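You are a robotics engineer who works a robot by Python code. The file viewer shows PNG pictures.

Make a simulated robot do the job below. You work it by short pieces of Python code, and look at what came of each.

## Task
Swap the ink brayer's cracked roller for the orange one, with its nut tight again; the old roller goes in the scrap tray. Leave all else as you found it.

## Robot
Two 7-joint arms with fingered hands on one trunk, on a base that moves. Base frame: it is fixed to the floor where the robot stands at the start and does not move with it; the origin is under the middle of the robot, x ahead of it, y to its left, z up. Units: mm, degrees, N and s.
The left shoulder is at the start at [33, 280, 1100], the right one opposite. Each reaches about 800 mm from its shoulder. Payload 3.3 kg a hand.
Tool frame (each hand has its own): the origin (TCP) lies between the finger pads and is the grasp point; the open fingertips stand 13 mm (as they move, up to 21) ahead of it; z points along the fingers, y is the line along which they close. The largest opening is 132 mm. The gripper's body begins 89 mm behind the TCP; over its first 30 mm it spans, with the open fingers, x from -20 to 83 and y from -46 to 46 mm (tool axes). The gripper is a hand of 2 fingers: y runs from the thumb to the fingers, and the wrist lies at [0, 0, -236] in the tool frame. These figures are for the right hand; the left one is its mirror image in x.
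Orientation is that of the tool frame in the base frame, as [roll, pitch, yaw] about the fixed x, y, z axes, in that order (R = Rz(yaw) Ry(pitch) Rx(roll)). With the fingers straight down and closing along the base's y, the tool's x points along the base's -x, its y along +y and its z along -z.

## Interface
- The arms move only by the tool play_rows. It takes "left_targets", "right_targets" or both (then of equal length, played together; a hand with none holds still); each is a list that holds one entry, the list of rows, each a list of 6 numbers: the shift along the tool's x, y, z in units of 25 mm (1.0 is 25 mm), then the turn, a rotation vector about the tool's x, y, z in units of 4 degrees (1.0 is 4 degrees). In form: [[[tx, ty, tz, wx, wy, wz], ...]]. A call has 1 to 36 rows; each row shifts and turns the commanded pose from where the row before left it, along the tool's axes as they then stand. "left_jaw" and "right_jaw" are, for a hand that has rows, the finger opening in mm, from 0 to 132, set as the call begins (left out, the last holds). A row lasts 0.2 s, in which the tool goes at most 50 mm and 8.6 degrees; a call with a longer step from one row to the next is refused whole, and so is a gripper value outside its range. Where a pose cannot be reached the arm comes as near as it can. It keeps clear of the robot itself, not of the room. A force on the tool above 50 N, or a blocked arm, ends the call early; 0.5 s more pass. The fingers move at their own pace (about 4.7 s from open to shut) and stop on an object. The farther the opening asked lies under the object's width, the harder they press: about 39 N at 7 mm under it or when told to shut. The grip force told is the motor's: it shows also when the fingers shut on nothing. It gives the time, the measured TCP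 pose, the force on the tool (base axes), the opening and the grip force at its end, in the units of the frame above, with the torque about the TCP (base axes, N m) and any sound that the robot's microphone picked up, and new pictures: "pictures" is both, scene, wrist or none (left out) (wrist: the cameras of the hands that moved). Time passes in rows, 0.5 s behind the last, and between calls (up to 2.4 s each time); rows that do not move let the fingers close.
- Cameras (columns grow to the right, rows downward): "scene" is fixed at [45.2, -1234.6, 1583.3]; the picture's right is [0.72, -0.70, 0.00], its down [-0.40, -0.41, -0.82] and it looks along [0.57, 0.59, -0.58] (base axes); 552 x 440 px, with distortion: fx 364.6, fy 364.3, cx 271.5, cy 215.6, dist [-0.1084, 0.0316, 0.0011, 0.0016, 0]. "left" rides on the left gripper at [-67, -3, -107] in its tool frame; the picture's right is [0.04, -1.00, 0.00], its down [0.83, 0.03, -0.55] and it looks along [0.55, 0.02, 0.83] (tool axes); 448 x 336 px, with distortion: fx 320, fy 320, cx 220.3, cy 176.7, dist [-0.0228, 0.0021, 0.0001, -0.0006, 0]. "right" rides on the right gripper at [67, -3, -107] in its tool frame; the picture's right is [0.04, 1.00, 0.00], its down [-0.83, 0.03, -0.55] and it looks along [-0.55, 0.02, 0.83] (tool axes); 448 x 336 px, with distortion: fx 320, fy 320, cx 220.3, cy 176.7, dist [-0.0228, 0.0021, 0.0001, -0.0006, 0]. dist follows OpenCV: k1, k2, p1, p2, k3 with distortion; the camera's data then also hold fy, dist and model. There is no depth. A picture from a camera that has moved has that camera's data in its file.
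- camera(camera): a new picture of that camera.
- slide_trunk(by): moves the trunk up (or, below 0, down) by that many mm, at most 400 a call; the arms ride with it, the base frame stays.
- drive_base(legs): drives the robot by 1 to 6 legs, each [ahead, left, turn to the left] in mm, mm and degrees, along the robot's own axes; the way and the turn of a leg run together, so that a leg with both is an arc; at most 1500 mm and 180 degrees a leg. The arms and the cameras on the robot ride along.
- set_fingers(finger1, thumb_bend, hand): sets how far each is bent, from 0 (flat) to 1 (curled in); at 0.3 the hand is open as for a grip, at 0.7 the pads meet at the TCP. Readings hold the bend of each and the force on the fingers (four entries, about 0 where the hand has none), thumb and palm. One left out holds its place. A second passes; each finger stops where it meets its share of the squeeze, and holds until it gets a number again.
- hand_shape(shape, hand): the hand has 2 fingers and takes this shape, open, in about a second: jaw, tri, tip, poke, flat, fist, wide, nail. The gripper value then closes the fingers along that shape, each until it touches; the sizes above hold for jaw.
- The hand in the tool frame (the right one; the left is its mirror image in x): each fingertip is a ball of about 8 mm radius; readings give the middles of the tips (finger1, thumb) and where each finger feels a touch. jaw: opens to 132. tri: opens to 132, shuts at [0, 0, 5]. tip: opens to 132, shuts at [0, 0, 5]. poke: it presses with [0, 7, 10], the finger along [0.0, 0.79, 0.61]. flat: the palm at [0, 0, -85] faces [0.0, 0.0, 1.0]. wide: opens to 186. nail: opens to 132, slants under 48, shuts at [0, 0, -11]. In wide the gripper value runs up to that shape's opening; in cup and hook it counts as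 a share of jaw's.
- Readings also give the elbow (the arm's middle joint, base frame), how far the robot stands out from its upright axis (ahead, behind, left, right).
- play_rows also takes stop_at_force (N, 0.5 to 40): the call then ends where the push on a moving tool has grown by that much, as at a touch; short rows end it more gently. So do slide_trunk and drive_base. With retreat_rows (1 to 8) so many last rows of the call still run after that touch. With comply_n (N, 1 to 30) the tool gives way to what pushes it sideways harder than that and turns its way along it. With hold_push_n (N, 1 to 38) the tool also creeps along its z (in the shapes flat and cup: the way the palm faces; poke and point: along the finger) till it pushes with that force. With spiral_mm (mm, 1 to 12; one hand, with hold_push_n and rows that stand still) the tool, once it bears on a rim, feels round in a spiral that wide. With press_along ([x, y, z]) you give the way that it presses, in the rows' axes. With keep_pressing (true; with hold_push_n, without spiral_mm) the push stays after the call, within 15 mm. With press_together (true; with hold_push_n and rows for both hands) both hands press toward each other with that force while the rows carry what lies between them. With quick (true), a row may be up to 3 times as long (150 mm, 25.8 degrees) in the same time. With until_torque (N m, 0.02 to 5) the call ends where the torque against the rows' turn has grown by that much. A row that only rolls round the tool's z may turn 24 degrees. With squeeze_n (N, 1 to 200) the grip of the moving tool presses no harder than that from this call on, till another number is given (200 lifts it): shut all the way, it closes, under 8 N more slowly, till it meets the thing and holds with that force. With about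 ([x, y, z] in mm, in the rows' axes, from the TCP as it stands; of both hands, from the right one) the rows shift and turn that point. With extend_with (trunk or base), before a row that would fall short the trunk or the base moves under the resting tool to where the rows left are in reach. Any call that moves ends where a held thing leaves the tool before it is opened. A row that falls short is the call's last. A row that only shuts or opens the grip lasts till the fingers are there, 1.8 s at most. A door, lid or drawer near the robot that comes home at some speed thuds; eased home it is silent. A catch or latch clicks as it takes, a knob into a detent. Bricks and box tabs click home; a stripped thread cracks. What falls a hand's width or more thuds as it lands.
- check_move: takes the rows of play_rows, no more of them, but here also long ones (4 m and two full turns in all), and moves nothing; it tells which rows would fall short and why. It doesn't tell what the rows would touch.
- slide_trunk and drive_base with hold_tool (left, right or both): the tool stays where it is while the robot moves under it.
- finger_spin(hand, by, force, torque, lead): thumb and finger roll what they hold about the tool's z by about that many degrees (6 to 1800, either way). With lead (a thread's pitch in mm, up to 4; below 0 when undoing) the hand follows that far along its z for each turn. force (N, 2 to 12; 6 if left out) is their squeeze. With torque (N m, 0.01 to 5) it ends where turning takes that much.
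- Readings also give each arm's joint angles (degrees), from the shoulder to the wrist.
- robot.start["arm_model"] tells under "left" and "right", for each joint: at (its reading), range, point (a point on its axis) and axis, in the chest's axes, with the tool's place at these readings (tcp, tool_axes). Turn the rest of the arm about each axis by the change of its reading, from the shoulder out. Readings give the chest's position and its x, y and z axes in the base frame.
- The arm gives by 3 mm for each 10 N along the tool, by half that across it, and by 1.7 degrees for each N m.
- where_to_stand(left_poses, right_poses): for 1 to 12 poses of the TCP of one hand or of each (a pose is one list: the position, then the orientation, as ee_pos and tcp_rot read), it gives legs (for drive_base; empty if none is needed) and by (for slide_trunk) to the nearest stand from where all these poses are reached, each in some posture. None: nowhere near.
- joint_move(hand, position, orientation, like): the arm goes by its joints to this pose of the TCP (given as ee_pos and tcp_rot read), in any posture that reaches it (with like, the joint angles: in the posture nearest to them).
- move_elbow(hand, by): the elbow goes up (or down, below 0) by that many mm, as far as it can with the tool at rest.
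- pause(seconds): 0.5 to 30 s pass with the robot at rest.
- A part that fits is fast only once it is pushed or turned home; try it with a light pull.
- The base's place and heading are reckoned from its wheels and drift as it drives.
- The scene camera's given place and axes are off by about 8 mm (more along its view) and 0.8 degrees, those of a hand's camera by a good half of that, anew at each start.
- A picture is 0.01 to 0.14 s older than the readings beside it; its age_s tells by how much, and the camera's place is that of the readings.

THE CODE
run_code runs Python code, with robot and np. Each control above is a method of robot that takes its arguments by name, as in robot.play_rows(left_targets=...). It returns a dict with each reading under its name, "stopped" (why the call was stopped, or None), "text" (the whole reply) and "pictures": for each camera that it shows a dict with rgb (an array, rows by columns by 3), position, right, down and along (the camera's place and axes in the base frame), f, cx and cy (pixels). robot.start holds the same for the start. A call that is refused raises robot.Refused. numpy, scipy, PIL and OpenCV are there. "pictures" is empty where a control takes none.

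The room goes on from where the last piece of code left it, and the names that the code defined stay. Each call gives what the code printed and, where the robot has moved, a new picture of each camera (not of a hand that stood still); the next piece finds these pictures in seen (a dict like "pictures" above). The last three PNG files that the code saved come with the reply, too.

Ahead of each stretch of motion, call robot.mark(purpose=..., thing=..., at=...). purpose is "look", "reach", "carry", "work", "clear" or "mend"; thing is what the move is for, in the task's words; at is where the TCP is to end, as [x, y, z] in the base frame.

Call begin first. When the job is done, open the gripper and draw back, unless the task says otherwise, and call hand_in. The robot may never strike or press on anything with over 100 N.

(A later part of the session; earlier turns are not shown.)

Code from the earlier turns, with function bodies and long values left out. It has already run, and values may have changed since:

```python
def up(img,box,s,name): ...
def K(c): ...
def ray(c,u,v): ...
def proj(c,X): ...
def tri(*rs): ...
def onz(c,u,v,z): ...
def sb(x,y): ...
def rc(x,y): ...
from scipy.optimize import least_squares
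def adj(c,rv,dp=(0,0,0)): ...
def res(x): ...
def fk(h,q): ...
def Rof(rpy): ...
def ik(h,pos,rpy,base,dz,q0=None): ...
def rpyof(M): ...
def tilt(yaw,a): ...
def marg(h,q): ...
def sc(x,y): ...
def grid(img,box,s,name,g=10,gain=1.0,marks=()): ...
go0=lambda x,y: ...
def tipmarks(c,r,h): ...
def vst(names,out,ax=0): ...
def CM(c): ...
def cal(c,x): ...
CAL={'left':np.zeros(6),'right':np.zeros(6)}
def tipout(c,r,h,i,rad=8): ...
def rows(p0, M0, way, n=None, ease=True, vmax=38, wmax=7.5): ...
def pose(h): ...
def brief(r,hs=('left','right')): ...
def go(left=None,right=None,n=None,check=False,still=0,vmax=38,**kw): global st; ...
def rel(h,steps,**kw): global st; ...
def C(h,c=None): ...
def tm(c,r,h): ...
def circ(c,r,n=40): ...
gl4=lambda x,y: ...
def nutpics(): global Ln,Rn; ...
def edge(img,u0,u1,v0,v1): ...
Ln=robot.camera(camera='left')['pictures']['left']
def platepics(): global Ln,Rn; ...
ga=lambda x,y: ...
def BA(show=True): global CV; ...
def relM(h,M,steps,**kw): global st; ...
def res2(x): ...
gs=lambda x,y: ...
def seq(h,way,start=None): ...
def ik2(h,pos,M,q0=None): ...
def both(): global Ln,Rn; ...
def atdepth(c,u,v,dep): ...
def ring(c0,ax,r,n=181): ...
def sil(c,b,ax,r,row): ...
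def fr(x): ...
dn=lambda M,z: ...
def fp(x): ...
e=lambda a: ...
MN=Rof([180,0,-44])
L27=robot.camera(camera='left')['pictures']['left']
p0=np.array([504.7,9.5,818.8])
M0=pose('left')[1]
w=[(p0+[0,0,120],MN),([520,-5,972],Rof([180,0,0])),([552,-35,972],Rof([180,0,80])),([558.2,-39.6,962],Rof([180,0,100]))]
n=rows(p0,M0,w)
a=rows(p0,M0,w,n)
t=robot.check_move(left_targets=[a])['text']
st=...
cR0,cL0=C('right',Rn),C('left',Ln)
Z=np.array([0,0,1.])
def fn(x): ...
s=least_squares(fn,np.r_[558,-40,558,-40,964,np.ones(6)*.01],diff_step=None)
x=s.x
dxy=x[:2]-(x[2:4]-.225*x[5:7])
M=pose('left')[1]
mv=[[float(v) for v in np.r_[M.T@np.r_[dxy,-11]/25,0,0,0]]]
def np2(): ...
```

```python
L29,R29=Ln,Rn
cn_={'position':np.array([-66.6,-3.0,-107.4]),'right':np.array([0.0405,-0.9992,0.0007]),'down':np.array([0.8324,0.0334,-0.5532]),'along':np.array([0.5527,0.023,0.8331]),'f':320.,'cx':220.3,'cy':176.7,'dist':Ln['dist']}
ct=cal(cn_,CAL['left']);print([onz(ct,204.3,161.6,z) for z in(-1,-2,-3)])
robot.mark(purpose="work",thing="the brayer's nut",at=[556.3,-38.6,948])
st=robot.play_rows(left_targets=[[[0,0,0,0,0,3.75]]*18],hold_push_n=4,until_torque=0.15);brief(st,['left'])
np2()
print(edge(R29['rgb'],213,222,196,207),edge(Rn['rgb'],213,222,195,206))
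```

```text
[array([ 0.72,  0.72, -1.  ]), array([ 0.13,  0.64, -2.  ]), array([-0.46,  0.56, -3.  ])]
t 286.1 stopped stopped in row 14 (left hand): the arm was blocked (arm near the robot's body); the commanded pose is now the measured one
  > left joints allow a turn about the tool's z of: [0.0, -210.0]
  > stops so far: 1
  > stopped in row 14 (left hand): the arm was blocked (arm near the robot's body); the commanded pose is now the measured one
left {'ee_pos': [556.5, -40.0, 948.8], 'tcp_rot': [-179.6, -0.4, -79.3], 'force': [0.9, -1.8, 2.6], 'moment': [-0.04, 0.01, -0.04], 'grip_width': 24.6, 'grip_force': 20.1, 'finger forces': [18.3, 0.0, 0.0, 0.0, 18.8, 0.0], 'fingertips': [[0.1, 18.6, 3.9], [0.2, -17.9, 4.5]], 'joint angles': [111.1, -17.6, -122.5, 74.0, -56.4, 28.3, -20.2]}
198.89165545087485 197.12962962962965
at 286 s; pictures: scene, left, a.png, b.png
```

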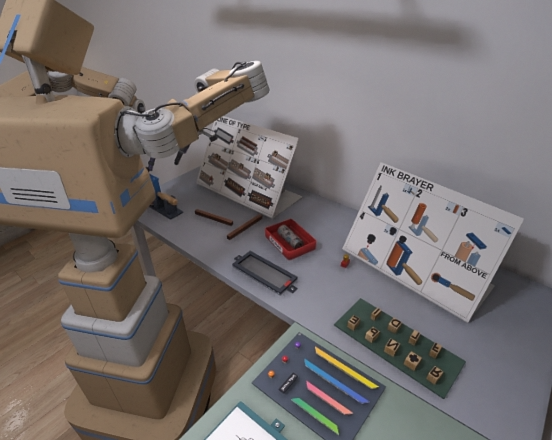

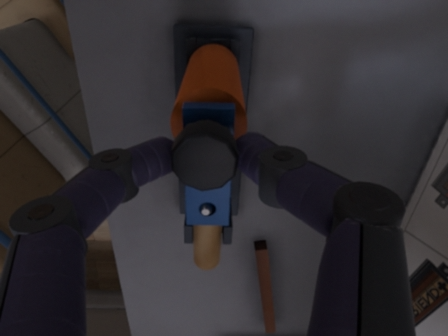

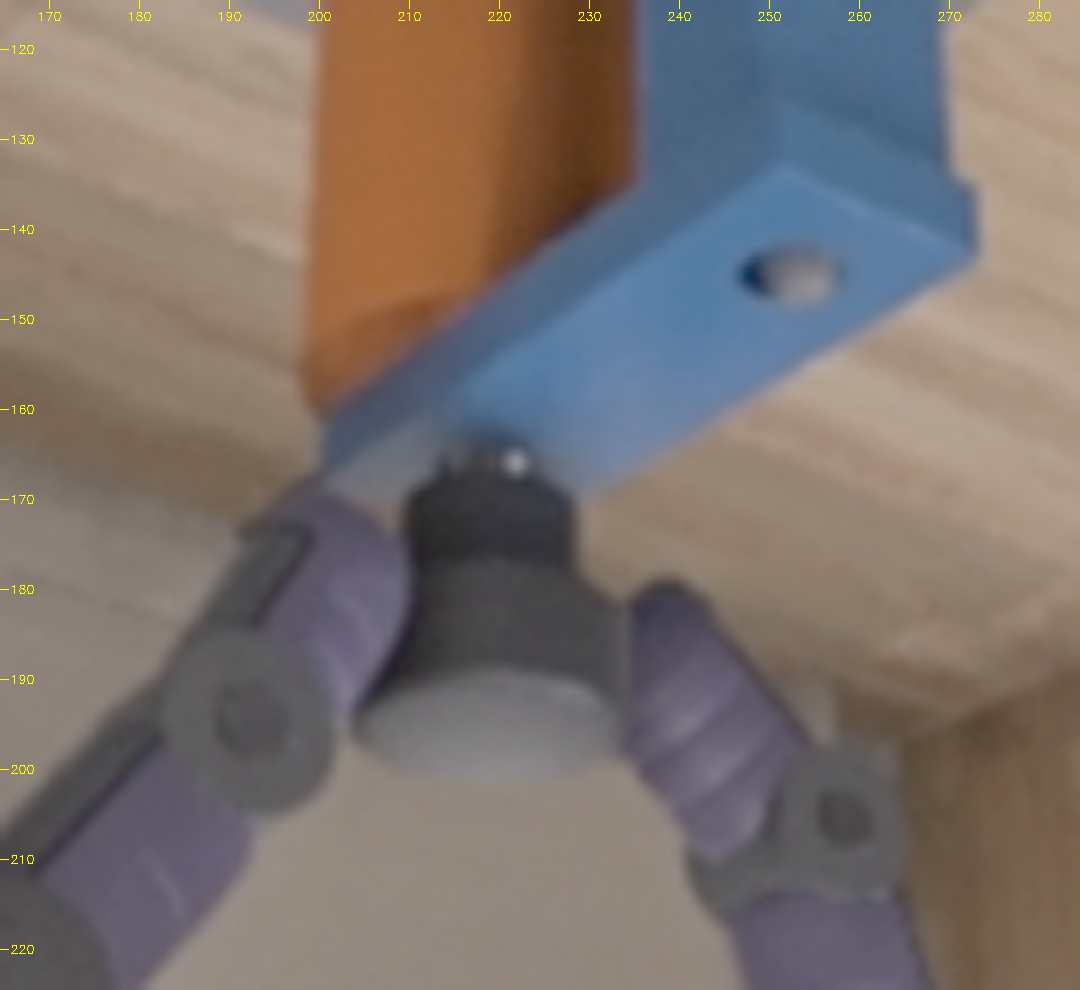

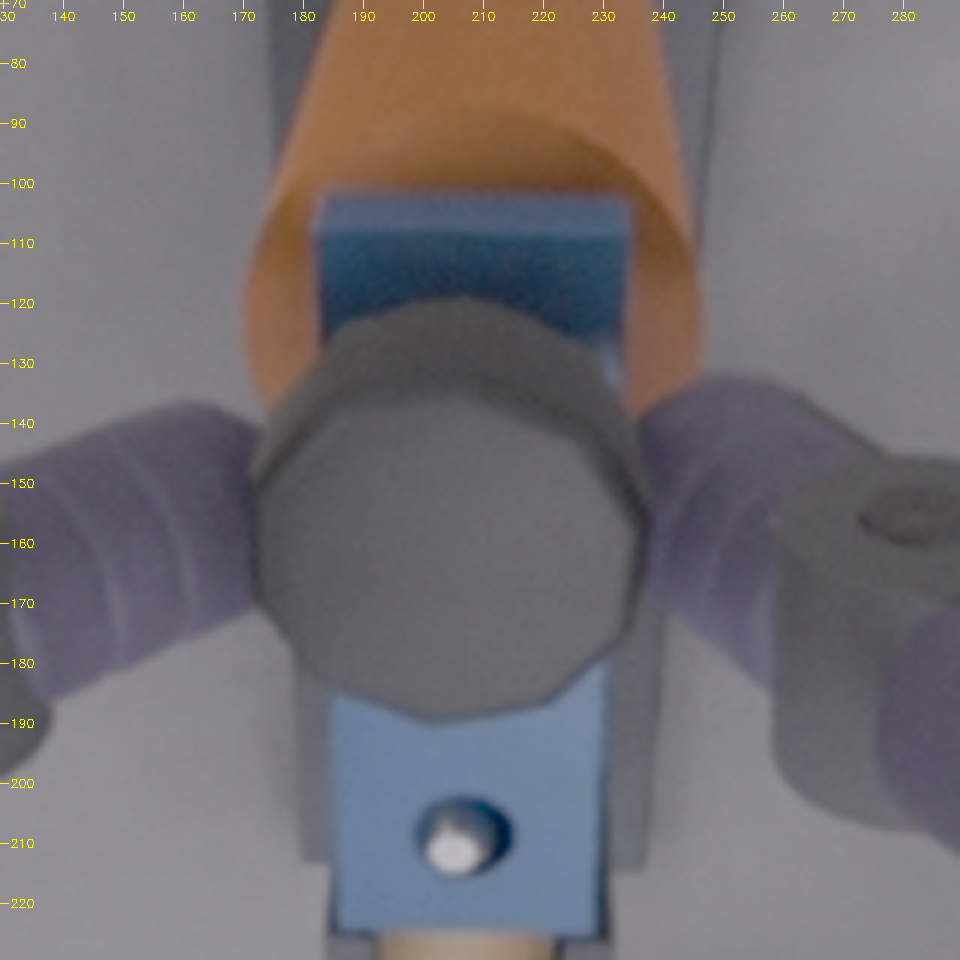

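```python
turned=179
robot.mark(purpose="mend",thing="the brayer's nut (room for the left arm)",at=[556.6,-39.2,948.8])
relM('left',pose('left')[1],[[0,0,0]]*2,left_jaw=44)
st=robot.drive_base(legs=[[0,-40,0]],hold_tool='left',stop_at_force=6);brief(st);print(st['robot x, y, heading'])
np2()
```

```text
t 287.2 stopped None
  > left joints allow a turn about the tool's z of: [0.0, -210.0]
  > stops so far: 1
left {'ee_pos': [556.7, -39.9, 948.2], 'tcp_rot': [-179.7, -0.2, -79.1], 'force': [0.4, 0.1, 0.6], 'moment': [-0.03, 0.01, 0.02], 'grip_width': 45.5, 'grip_force': 0.1, 'finger forces': [0.0, 0.1, 0.0, 0.0, 0.0, 0.0], 'fingertips': [[0.6, 30.1, 5.3], [-0.5, -31.3, 4.9]], 'joint angles': [111.1, -17.6, -122.5, 73.9, -56.5, 28.3, -20.0]}
t 288.8 stopped None
  > stops so far: 1
left {'ee_pos': [555.5, -39.1, 947.4], 'tcp_rot': [-179.6, -0.4, -79.1], 'force': [0.1, 0.1, 0.6], 'moment': [0.0, 0.0, -0.02], 'grip_width': 45.5, 'grip_force': 0.0, 'finger forces': [0.1, 0.0, 0.1, 0.0, 0.1, 0.1], 'fingertips': [[0.6, 30.1, 5.3], [-0.5, -31.3, 4.9]], 'joint angles': [112.0, -9.5, -121.9, 83.6, -56.2, 24.0, -20.0]}
right {'ee_pos': [672.4, -183.5, 1010.1], 'tcp_rot': [-179.8, 30.2, -49.9], 'force': [1.2, -0.4, -0.1], 'moment': [-0.01, -0.02, 0.02], 'grip_width': 73.7, 'grip_force': 0.0, 'finger forces': [0.0, 0.0, 0.0, 0.0, 0.0, 0.0], 'fingertips': [[0.5, 44.3, 5.5], [0.5, -46.0, 4.5]], 'joint angles': [109.4, 40.7, -112.1, 104.9, -48.7, 24.7, -22.8]}
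[264.2, -288.2, 35.9]
at 289 s; pictures: scene, right, left, a.png, b.png
```

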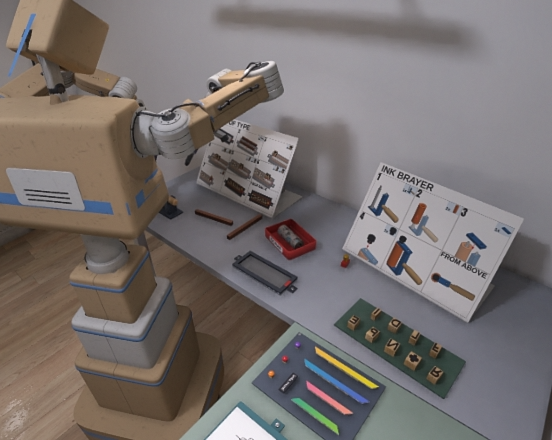

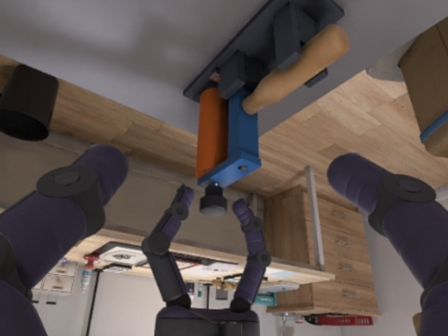

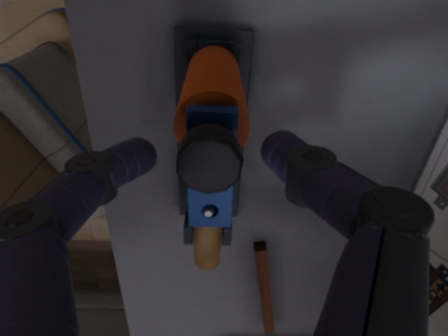

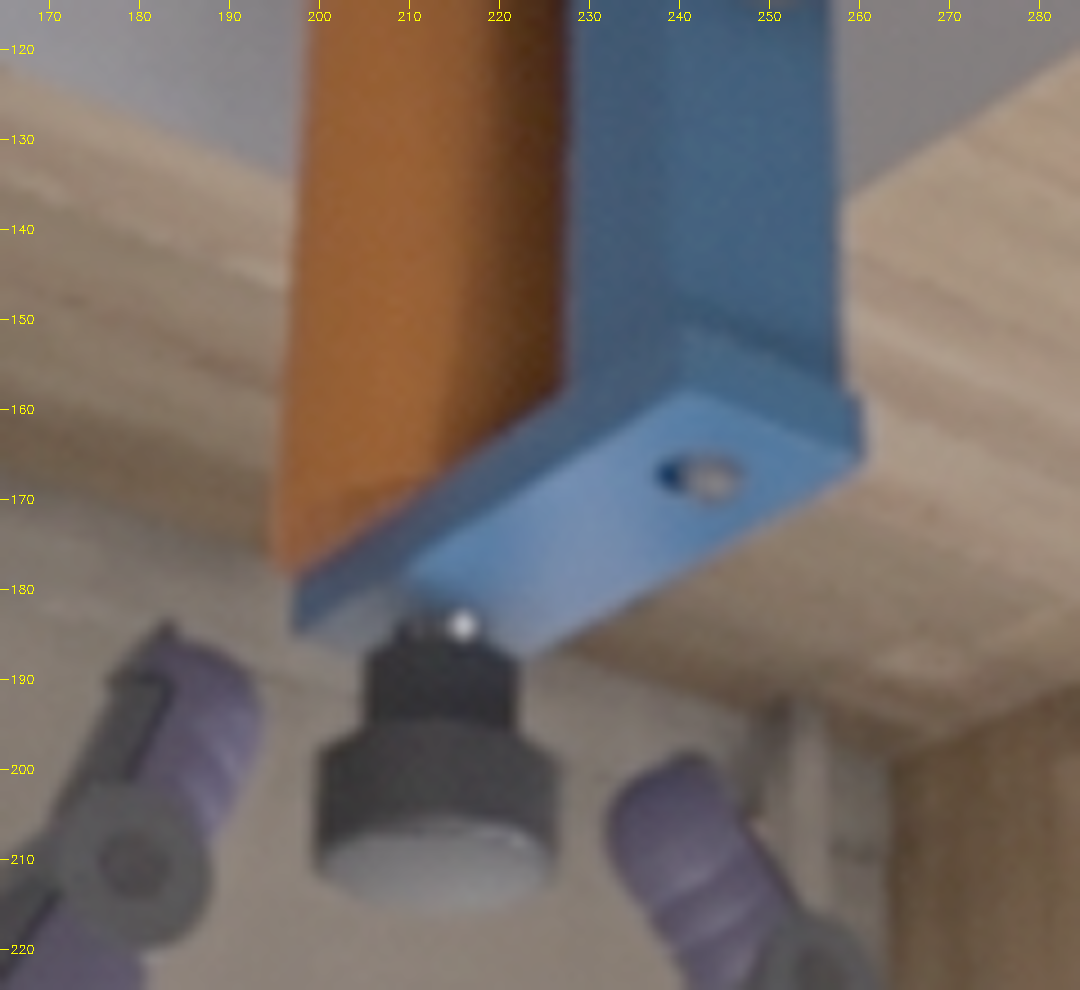

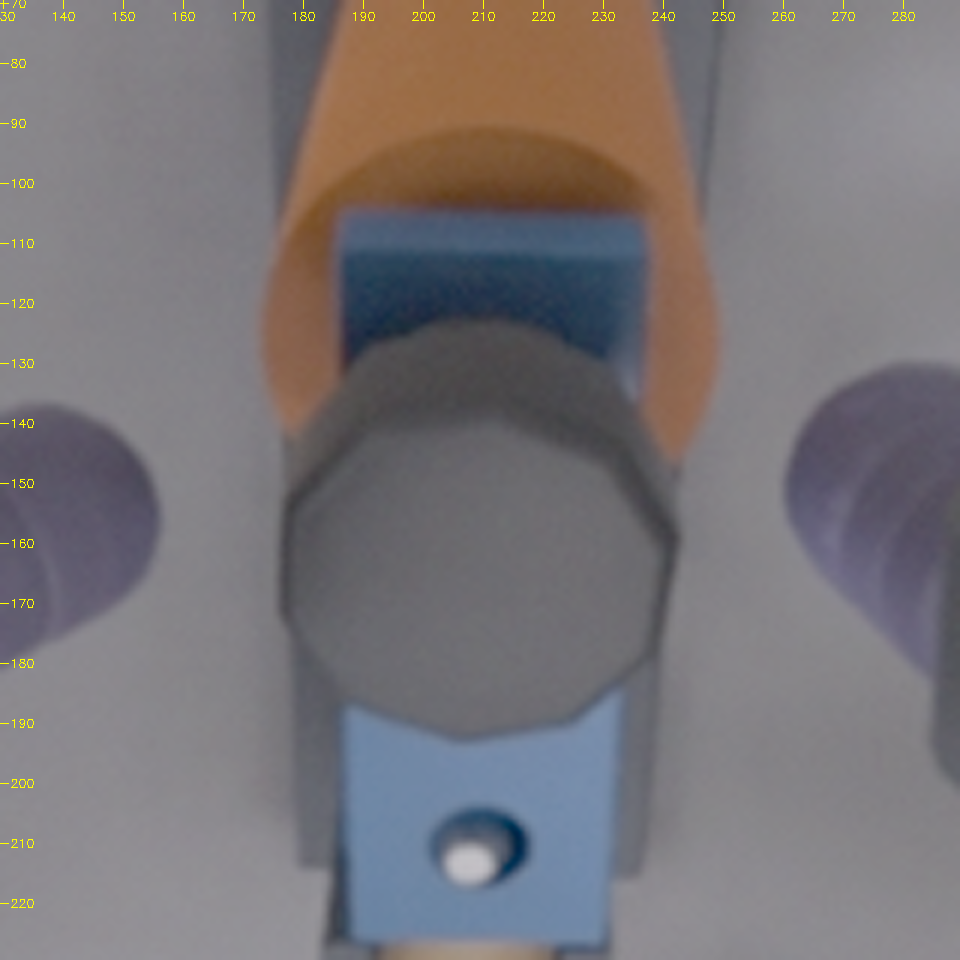

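```python
def roll(deg,step):
    n=int(np.ceil(abs(deg)/step));return [[0,0,0,0,0,deg/n/4]]*n
p0,M0=pose('left')
first=rows(p0,M0,[(p0+[1.2,-0.3,0.8],Rof([180,0,-72]))],1)
robot.mark(purpose="work",thing="the brayer's nut",at=[556.8,-39.5,947])
st=robot.play_rows(left_targets=[first+roll(-172,20)],left_jaw=37);brief(st,['left'])
L30=robot.camera(camera='left')['pictures']['left']
def stroke(deg=264,step=15,tq=0.15,sq=20):
    global st,turned
    y0=st['left_tcp_rot'][2]
    st=robot.play_rows(left_targets=[[[0.]*6]],left_jaw=0,squeeze_n=sq)
    print('grip',st['left_grip_width'],st['left_grip_force'],st['left_force'])
    st=robot.play_rows(left_targets=[[[0,0,1.25*deg/360/25,0,0,1.5]]+roll(deg-6,step)],until_torque=tq);brief(st,['left'])
    turned+=(y0-st['left_tcp_rot'][2])%360;print('turned',turned)
if not st['stopped']: stroke()
def np3():
    both()
    grid(Rn['rgb'],(165,135,275,230),10,'a.png',gain=1.7)
    grid(Ln['rgb'],(130,70,290,230),6,'b.png',gain=2.2)
np3();grid(L30['rgb'],(130,100,290,210),5,'c.png',gain=2.2)
```

```text
t 291.4 stopped None
  > left joints allow a turn about the tool's z of: [150.0, -20.0]
  > stops so far: 1
left {'ee_pos': [557.2, -40.7, 950.0], 'tcp_rot': [180.0, 0.0, 100.0], 'force': [-1.0, 0.1, -0.2], 'moment': [0.0, 0.03, 0.02], 'grip_width': 36.1, 'grip_force': 0.0, 'finger forces': [0.0, 0.1, 0.0, 0.0, 0.1, 0.0], 'fingertips': [[-0.1, 26.5, 5.5], [-0.6, -27.2, 5.9]], 'joint angles': [103.5, -7.6, -108.6, 77.7, -72.7, 16.4, 150.3]}
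grip 22.0 20.2 [0.0, -0.2, -0.3]
t 296.9 stopped None
  > left joints allow a turn about the tool's z of: [60.0, -290.0]
  > stops so far: 1
left {'ee_pos': [557.6, -40.8, 948.5], 'tcp_rot': [179.7, -0.2, -164.2], 'force': [0.0, -0.5, 0.2], 'moment': [-0.04, 0.03, 0.06], 'grip_width': 22.0, 'grip_force': 19.2, 'finger forces': [18.8, 0.0, 0.0, 0.0, 19.2, 0.1], 'fingertips': [[0.2, 19.5, 4.9], [-0.5, -18.3, 3.9]], 'joint angles': [113.3, -11.4, -124.4, 82.6, -53.9, 26.5, -104.1]}
turned 443.2
at 297 s; pictures: scene, left, a.png, b.png, c.png
```

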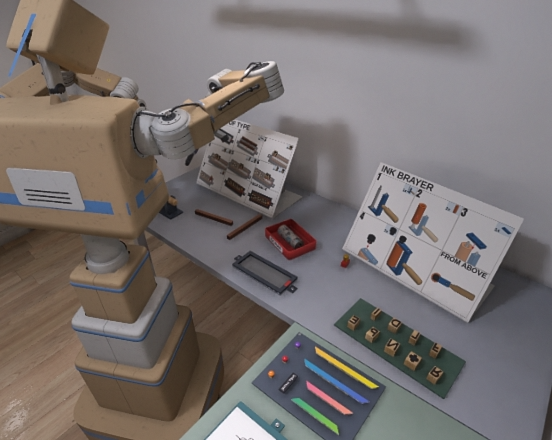

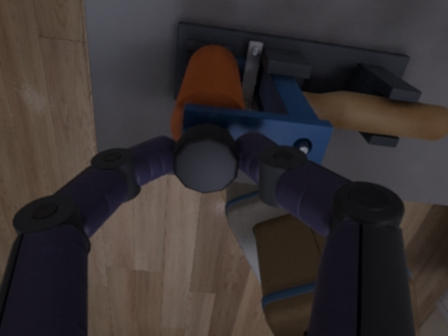

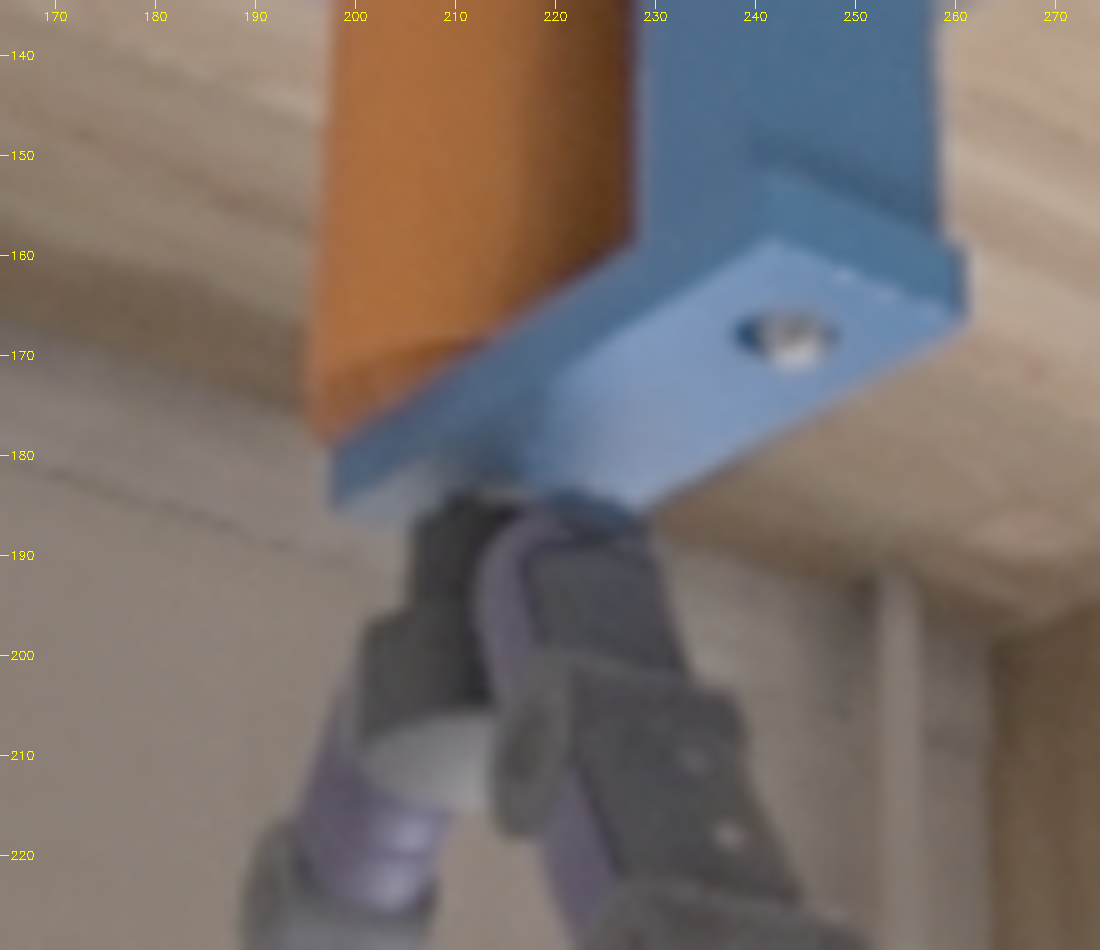

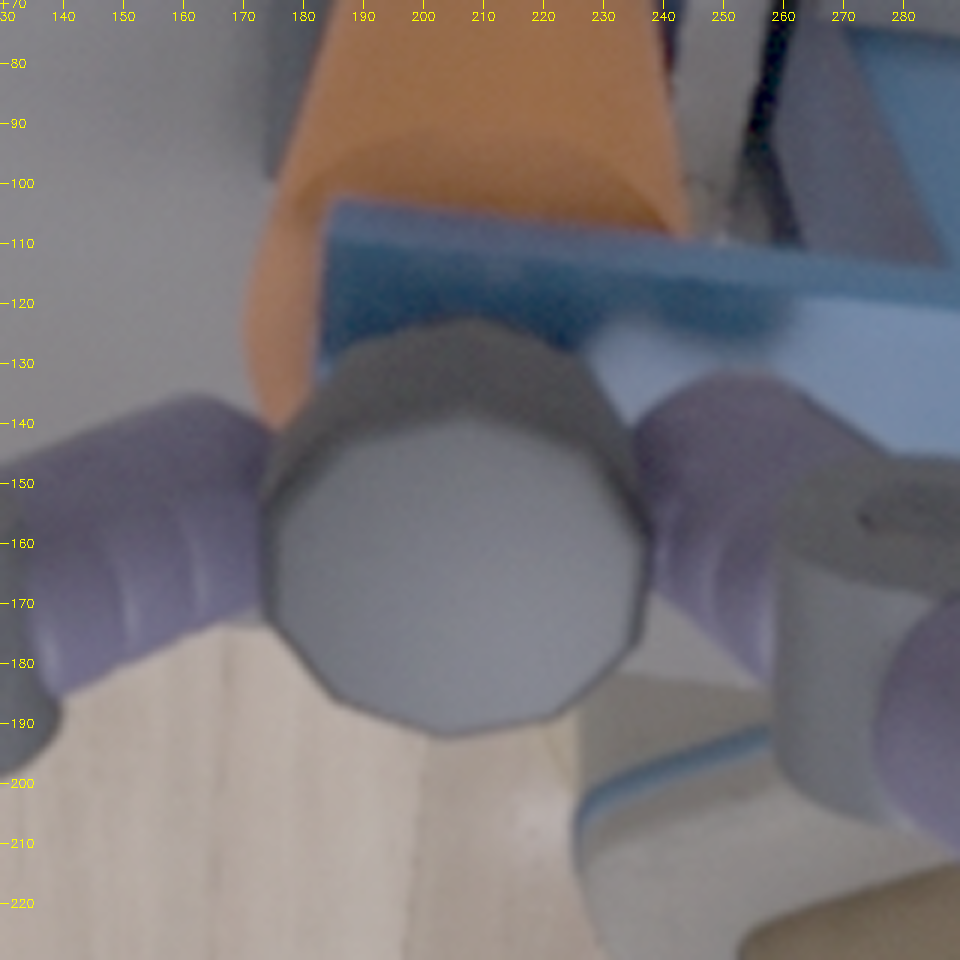

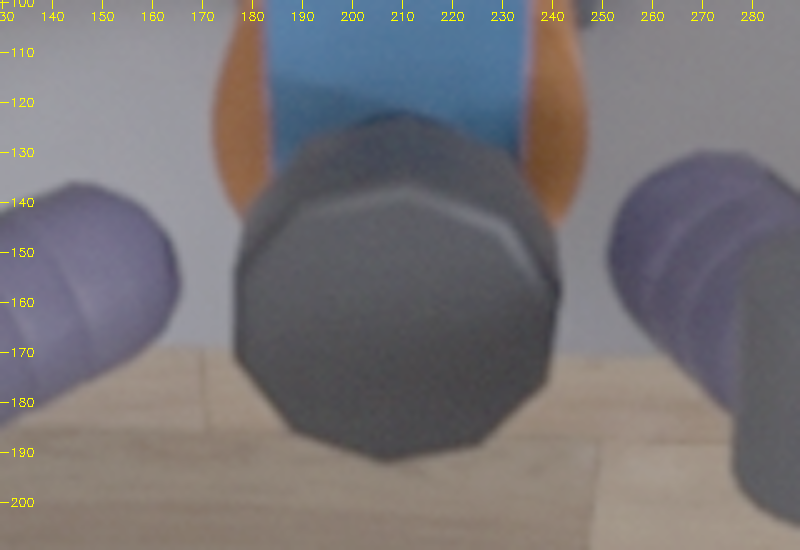

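```python
def rewind(deg=264,upz=0.0):
    global st
    st=robot.play_rows(left_targets=[[[0.]*6,[0.]*6,[0,0,-upz/25,0,0,-1.5]]+roll(-(deg-6),22)],left_jaw=37)
    print('rewind',st['stopped'],st['left_ee_pos'],st['left_tcp_rot'],st['left_grip_width'])
robot.mark(purpose="work",thing="the brayer's nut",at=[557,-40,946])
for i in range(3):
    rewind(upz=0.4)
    if st['stopped']: break
    stroke()
    if st['stopped']: break
np3()
```

```text
rewind None [556.6, -40.4, 947.1] [-179.7, -0.1, 100.2] 36.4
grip 23.1 20.0 [1.1, -0.4, 0.6]
t 306.3 stopped None
  > left joints allow a turn about the tool's z of: [60.0, -290.0]
  > stops so far: 1
left {'ee_pos': [557.6, -39.2, 946.8], 'tcp_rot': [179.7, 0.0, -164.1], 'force': [0.1, 0.0, -0.7], 'moment': [-0.05, 0.02, 0.01], 'grip_width': 22.8, 'grip_force': 19.9, 'finger forces': [16.9, 0.0, 0.0, 0.0, 18.1, 0.1], 'fingertips': [[-0.4, 19.5, 5.0], [-0.4, -19.4, 3.7]], 'joint angles': [113.4, -11.5, -125.0, 82.7, -53.1, 26.4, -103.6]}
turned 707.5
rewind None [557.1, -39.2, 947.2] [-180.0, -0.4, 100.4] 36.8
grip 23.5 20.0 [-0.2, -0.1, 0.5]
t 316.0 stopped None
  > left joints allow a turn about the tool's z of: [60.0, -290.0]
  > stops so far: 1
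left {'ee_pos': [557.3, -41.2, 947.9], 'tcp_rot': [179.9, -0.1, -163.9], 'force': [1.1, -0.5, 0.3], 'moment': [0.04, 0.01, 0.01], 'grip_width': 23.3, 'grip_force': 19.9, 'finger forces': [17.7, 0.0, 0.0, 0.1, 18.2, 0.1], 'fingertips': [[0.5, 17.9, 5.0], [0.4, -20.4, 4.3]], 'joint angles': [113.3, -11.0, -124.5, 83.2, -53.3, 25.9, -103.6]}
turned 971.8
rewind None [558.4, -39.6, 948.1] [-179.9, -0.2, 100.2] 37.1
grip 24.1 20.3 [0.1, -0.6, 0.0]
t 325.5 stopped None
  > left joints allow a turn about the tool's z of: [60.0, -290.0]
  > stops so far: 1
left {'ee_pos': [556.9, -40.0, 946.0], 'tcp_rot': [179.9, -0.1, -163.8], 'force': [0.4, -0.4, -0.8], 'moment': [0.0, -0.01, 0.0], 'grip_width': 24.6, 'grip_force': 20.2, 'finger forces': [17.5, 0.1, 0.0, 0.0, 18.0, 0.0], 'fingertips': [[-0.3, 18.4, 4.6], [-0.5, -18.5, 3.9]], 'joint angles': [113.3, -11.1, -124.6, 83.0, -53.4, 26.2, -103.6]}
turned 1235.8
at 326 s; pictures: scene, a.png, b.png
```

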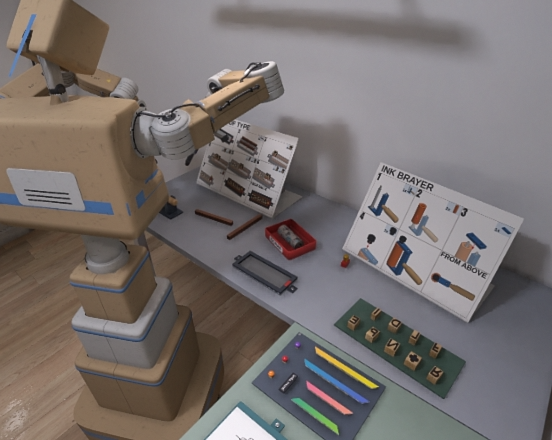

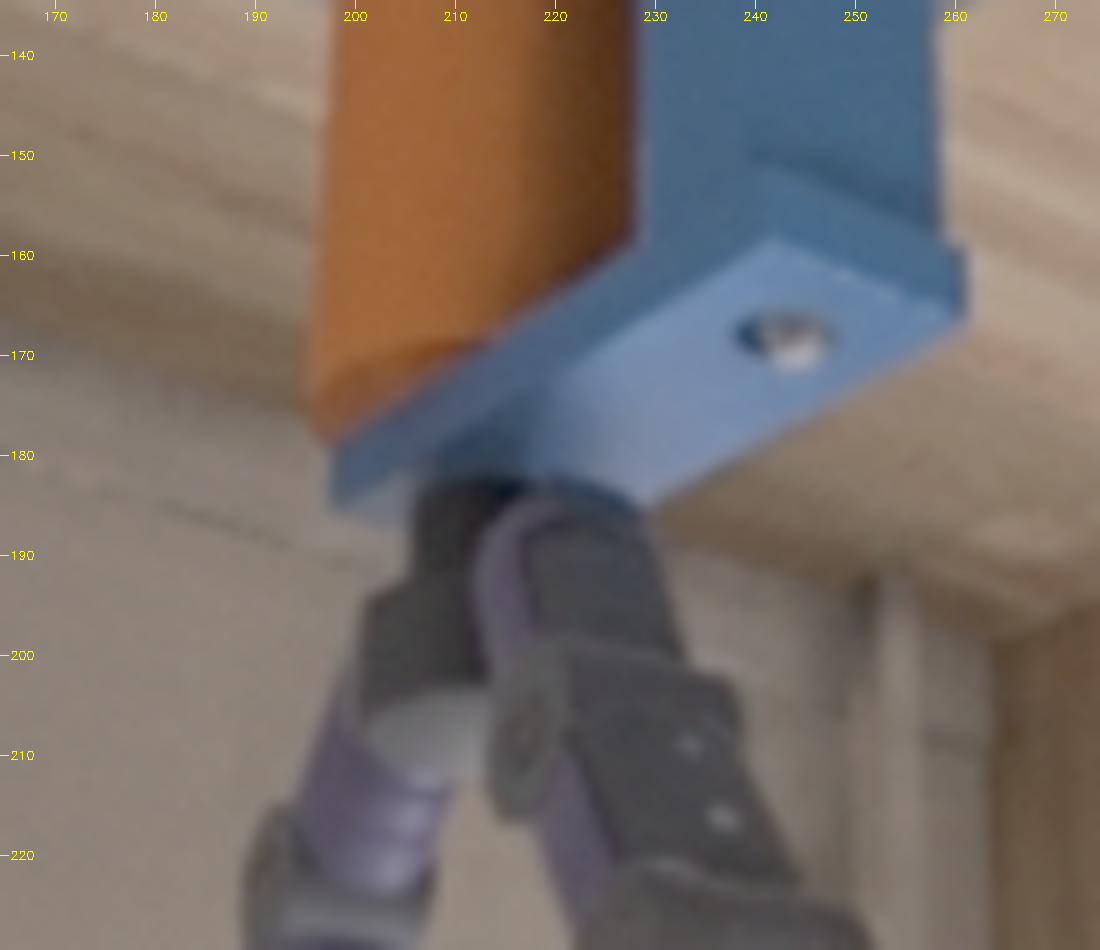

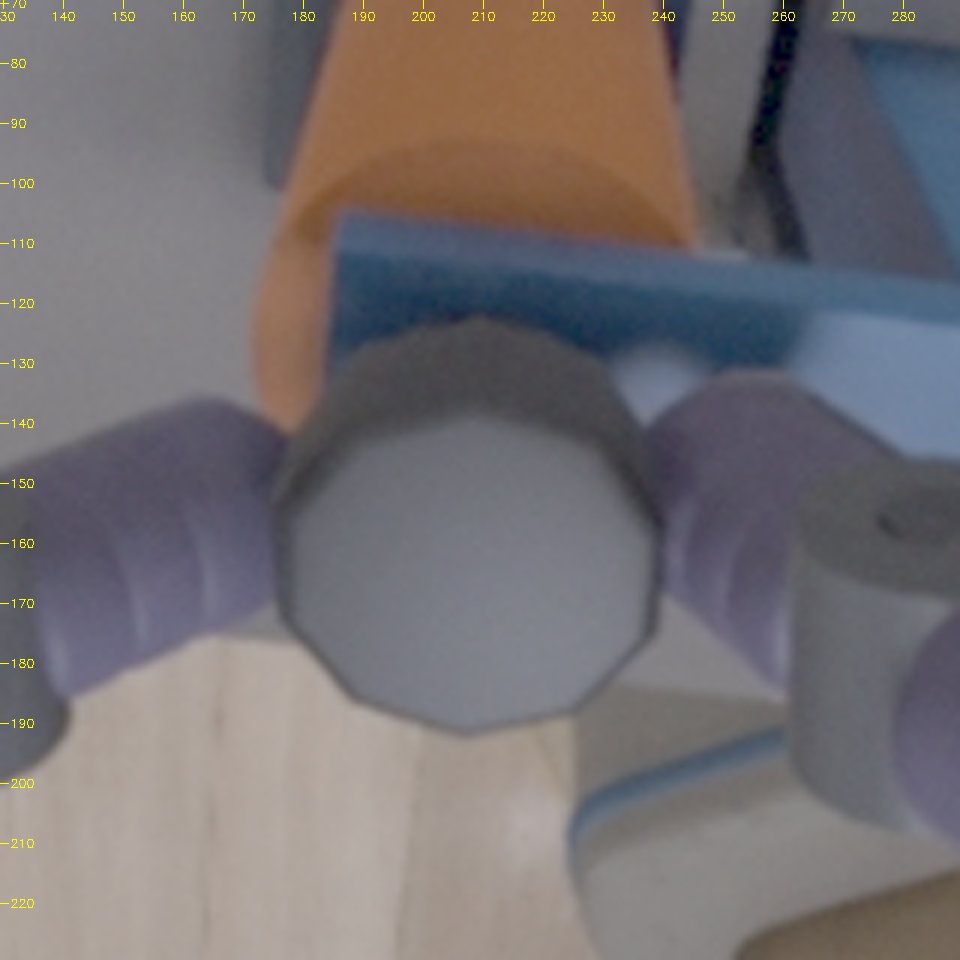

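```python
robot.mark(purpose="work",thing="the brayer's nut",at=[557,-40,946])
rewind(upz=0.6)
if not st['stopped']: stroke(step=8,tq=0.2,sq=28)
print(st['text'])
np3()
```

```text
rewind None [557.3, -40.4, 948.6] [-179.9, -0.2, 100.3] 36.2
grip 22.9 28.4 [0.3, -0.7, 0.5]
t 338.4 stopped stopped in row 34 (left hand): the torque grew by the amount asked; the commanded pose is now the measured one
  > left joints allow a turn about the tool's z of: [50.0, -290.0]
  > stops so far: 1
  > stopped in row 34 (left hand): the torque grew by the amount asked; the commanded pose is now the measured one
left {'ee_pos': [557.5, -40.7, 945.0], 'tcp_rot': [179.7, -0.1, -163.0], 'force': [0.4, -0.3, -0.3], 'moment': [0.0, 0.03, 0.22], 'grip_width': 22.9, 'grip_force': 28.3, 'finger forces': [25.2, 0.1, 0.1, 0.0, 25.7, 0.1], 'fingertips': [[-0.1, 19.6, 4.8], [0.5, -18.6, 3.1]], 'joint angles': [113.4, -11.6, -125.3, 83.0, -52.5, 26.3, -102.1]}
turned 1499.1
t: 338.4
left_ee_pos: [557.5, -40.7, 945.0]
left_tcp_rot: [179.7, -0.1, -163.0]
left_force: [0.4, -0.3, -0.3]
left_moment: [0.0, 0.03, 0.22]
left_grip_width: 22.9
left_grip_force: 28.3
left_shape: tip
left_bend: [0.64, 0.64]
left_finger forces: [25.2, 0.1, 0.1, 0.0, 25.7, 0.1]
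left_fingertips: [[-0.1, 19.6, 4.8], [0.5, -18.6, 3.1]]
left_touch: [[-0.2, 15.1, 5.5], [-0.9, -13.4, 3.9]]
left_joint angles: [113.4, -11.6, -125.3, 83.0, -52.5, 26.3, -102.1]
left_elbow: [378.7, 40.6, 1346.9]
right_ee_pos: [672.8, -185.0, 1009.2]
right_tcp_rot: [-179.8, 30.2, -49.9]
right_force: [-0.8, 0.1, 0.0]
right_moment: [0.0, 0.01, 0.01]
right_grip_width: 73.7
right_grip_force: 0.0
right_shape: jaw
right_bend: [0.47, 0.48]
right_finger forces: [0.0, 0.0, 0.0, 0.0, 0.1, 0.0]
right_fingertips: [[0.5, 44.3, 5.5], [0.5, -46.0, 4.5]]
right_joint angles: [109.3, 40.8, -112.2, 104.9, -48.6, 24.7, -22.9]
right_elbow: [727.6, -508.4, 1317.5]
left joints allow a turn about the tool's z of: [50.0, -290.0]
trunk travel left (down, up): [-532.0, 229.0]
robot x, y, heading: [264.1, -288.0, 35.9]
stands out: [474.0, 304.0, 340.0, 523.0]
chest position: [269.4, -286.4, 1250.2]
chest axes: [[0.8124, 0.5829, -0.0176], [-0.5829, 0.8125, 0.0016], [0.0152, 0.009, 0.9998]]
stops so far: 1
stopped in row 34 (left hand): the torque grew by the amount asked; the commanded pose is now the measured one
at 338 s; pictures: scene, a.png, b.png
```

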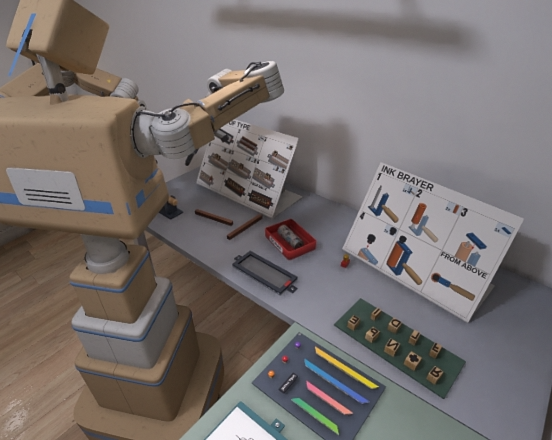

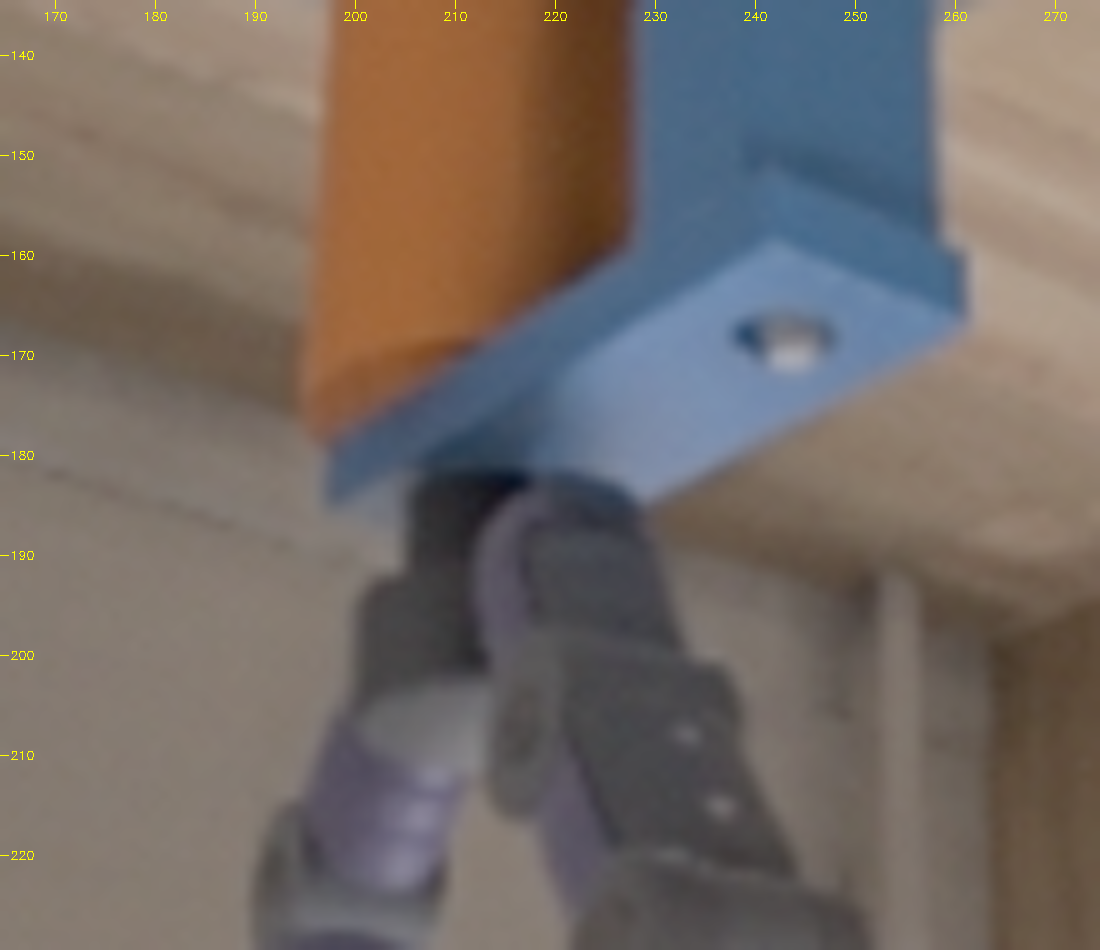

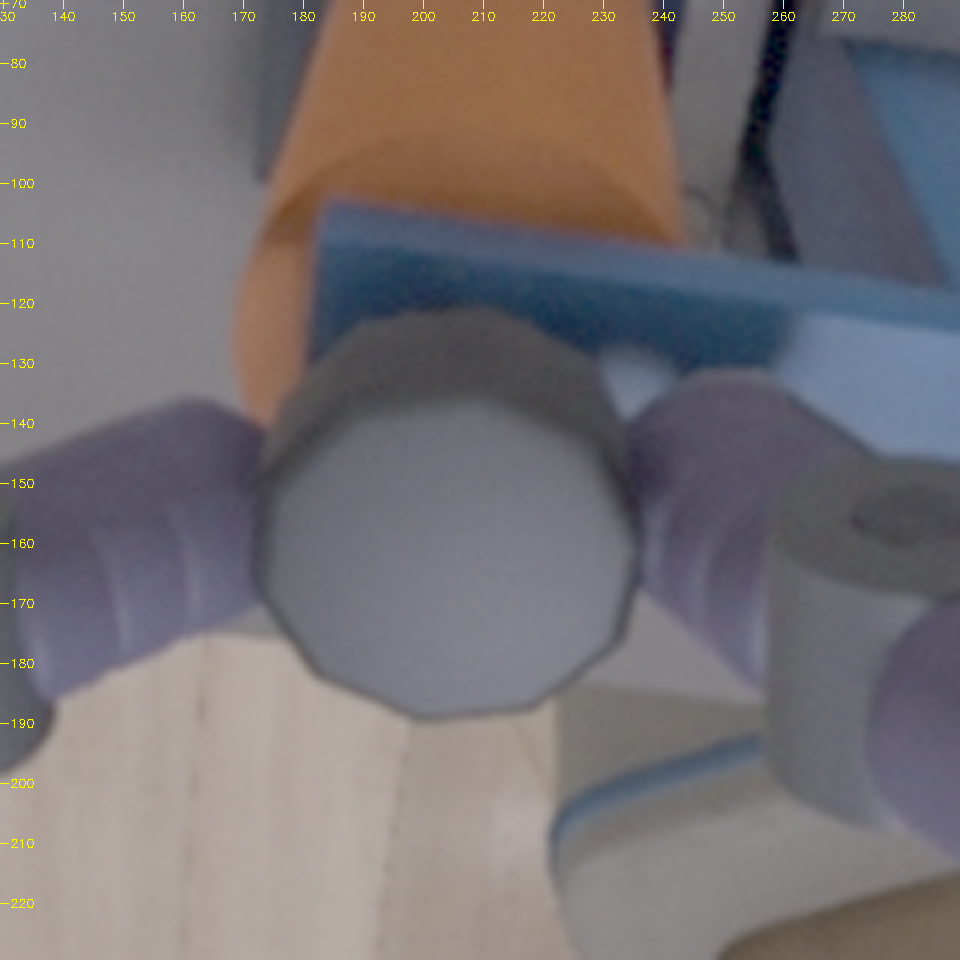

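```python
robot.mark(purpose="work",thing="the brayer's nut",at=[557.3,-40.4,945.5])
st=robot.play_rows(left_targets=[roll(36,2)],until_torque=0.16,left_jaw=0,squeeze_n=36);brief(st,['left'])
np3()
```

```text
t 341.4 stopped stopped in row 8 (left hand): the torque grew by the amount asked; the commanded pose is now the measured one
  > left joints allow a turn about the tool's z of: [50.0, -300.0]
  > stops so far: 1
  > stopped in row 8 (left hand): the torque grew by the amount asked; the commanded pose is now the measured one
left {'ee_pos': [557.9, -40.6, 944.8], 'tcp_rot': [180.0, -0.2, -175.0], 'force': [-0.7, -0.2, 0.5], 'moment': [0.03, 0.03, 0.25], 'grip_width': 23.4, 'grip_force': 35.9, 'finger forces': [33.1, 0.0, 0.0, 0.0, 33.2, 0.1], 'fingertips': [[-0.4, 18.8, 3.2], [0.5, -18.6, 3.1]], 'joint angles': [113.2, -11.6, -125.3, 82.7, -52.7, 26.4, -114.6]}
at 341 s; pictures: scene, left, a.png, b.png
```

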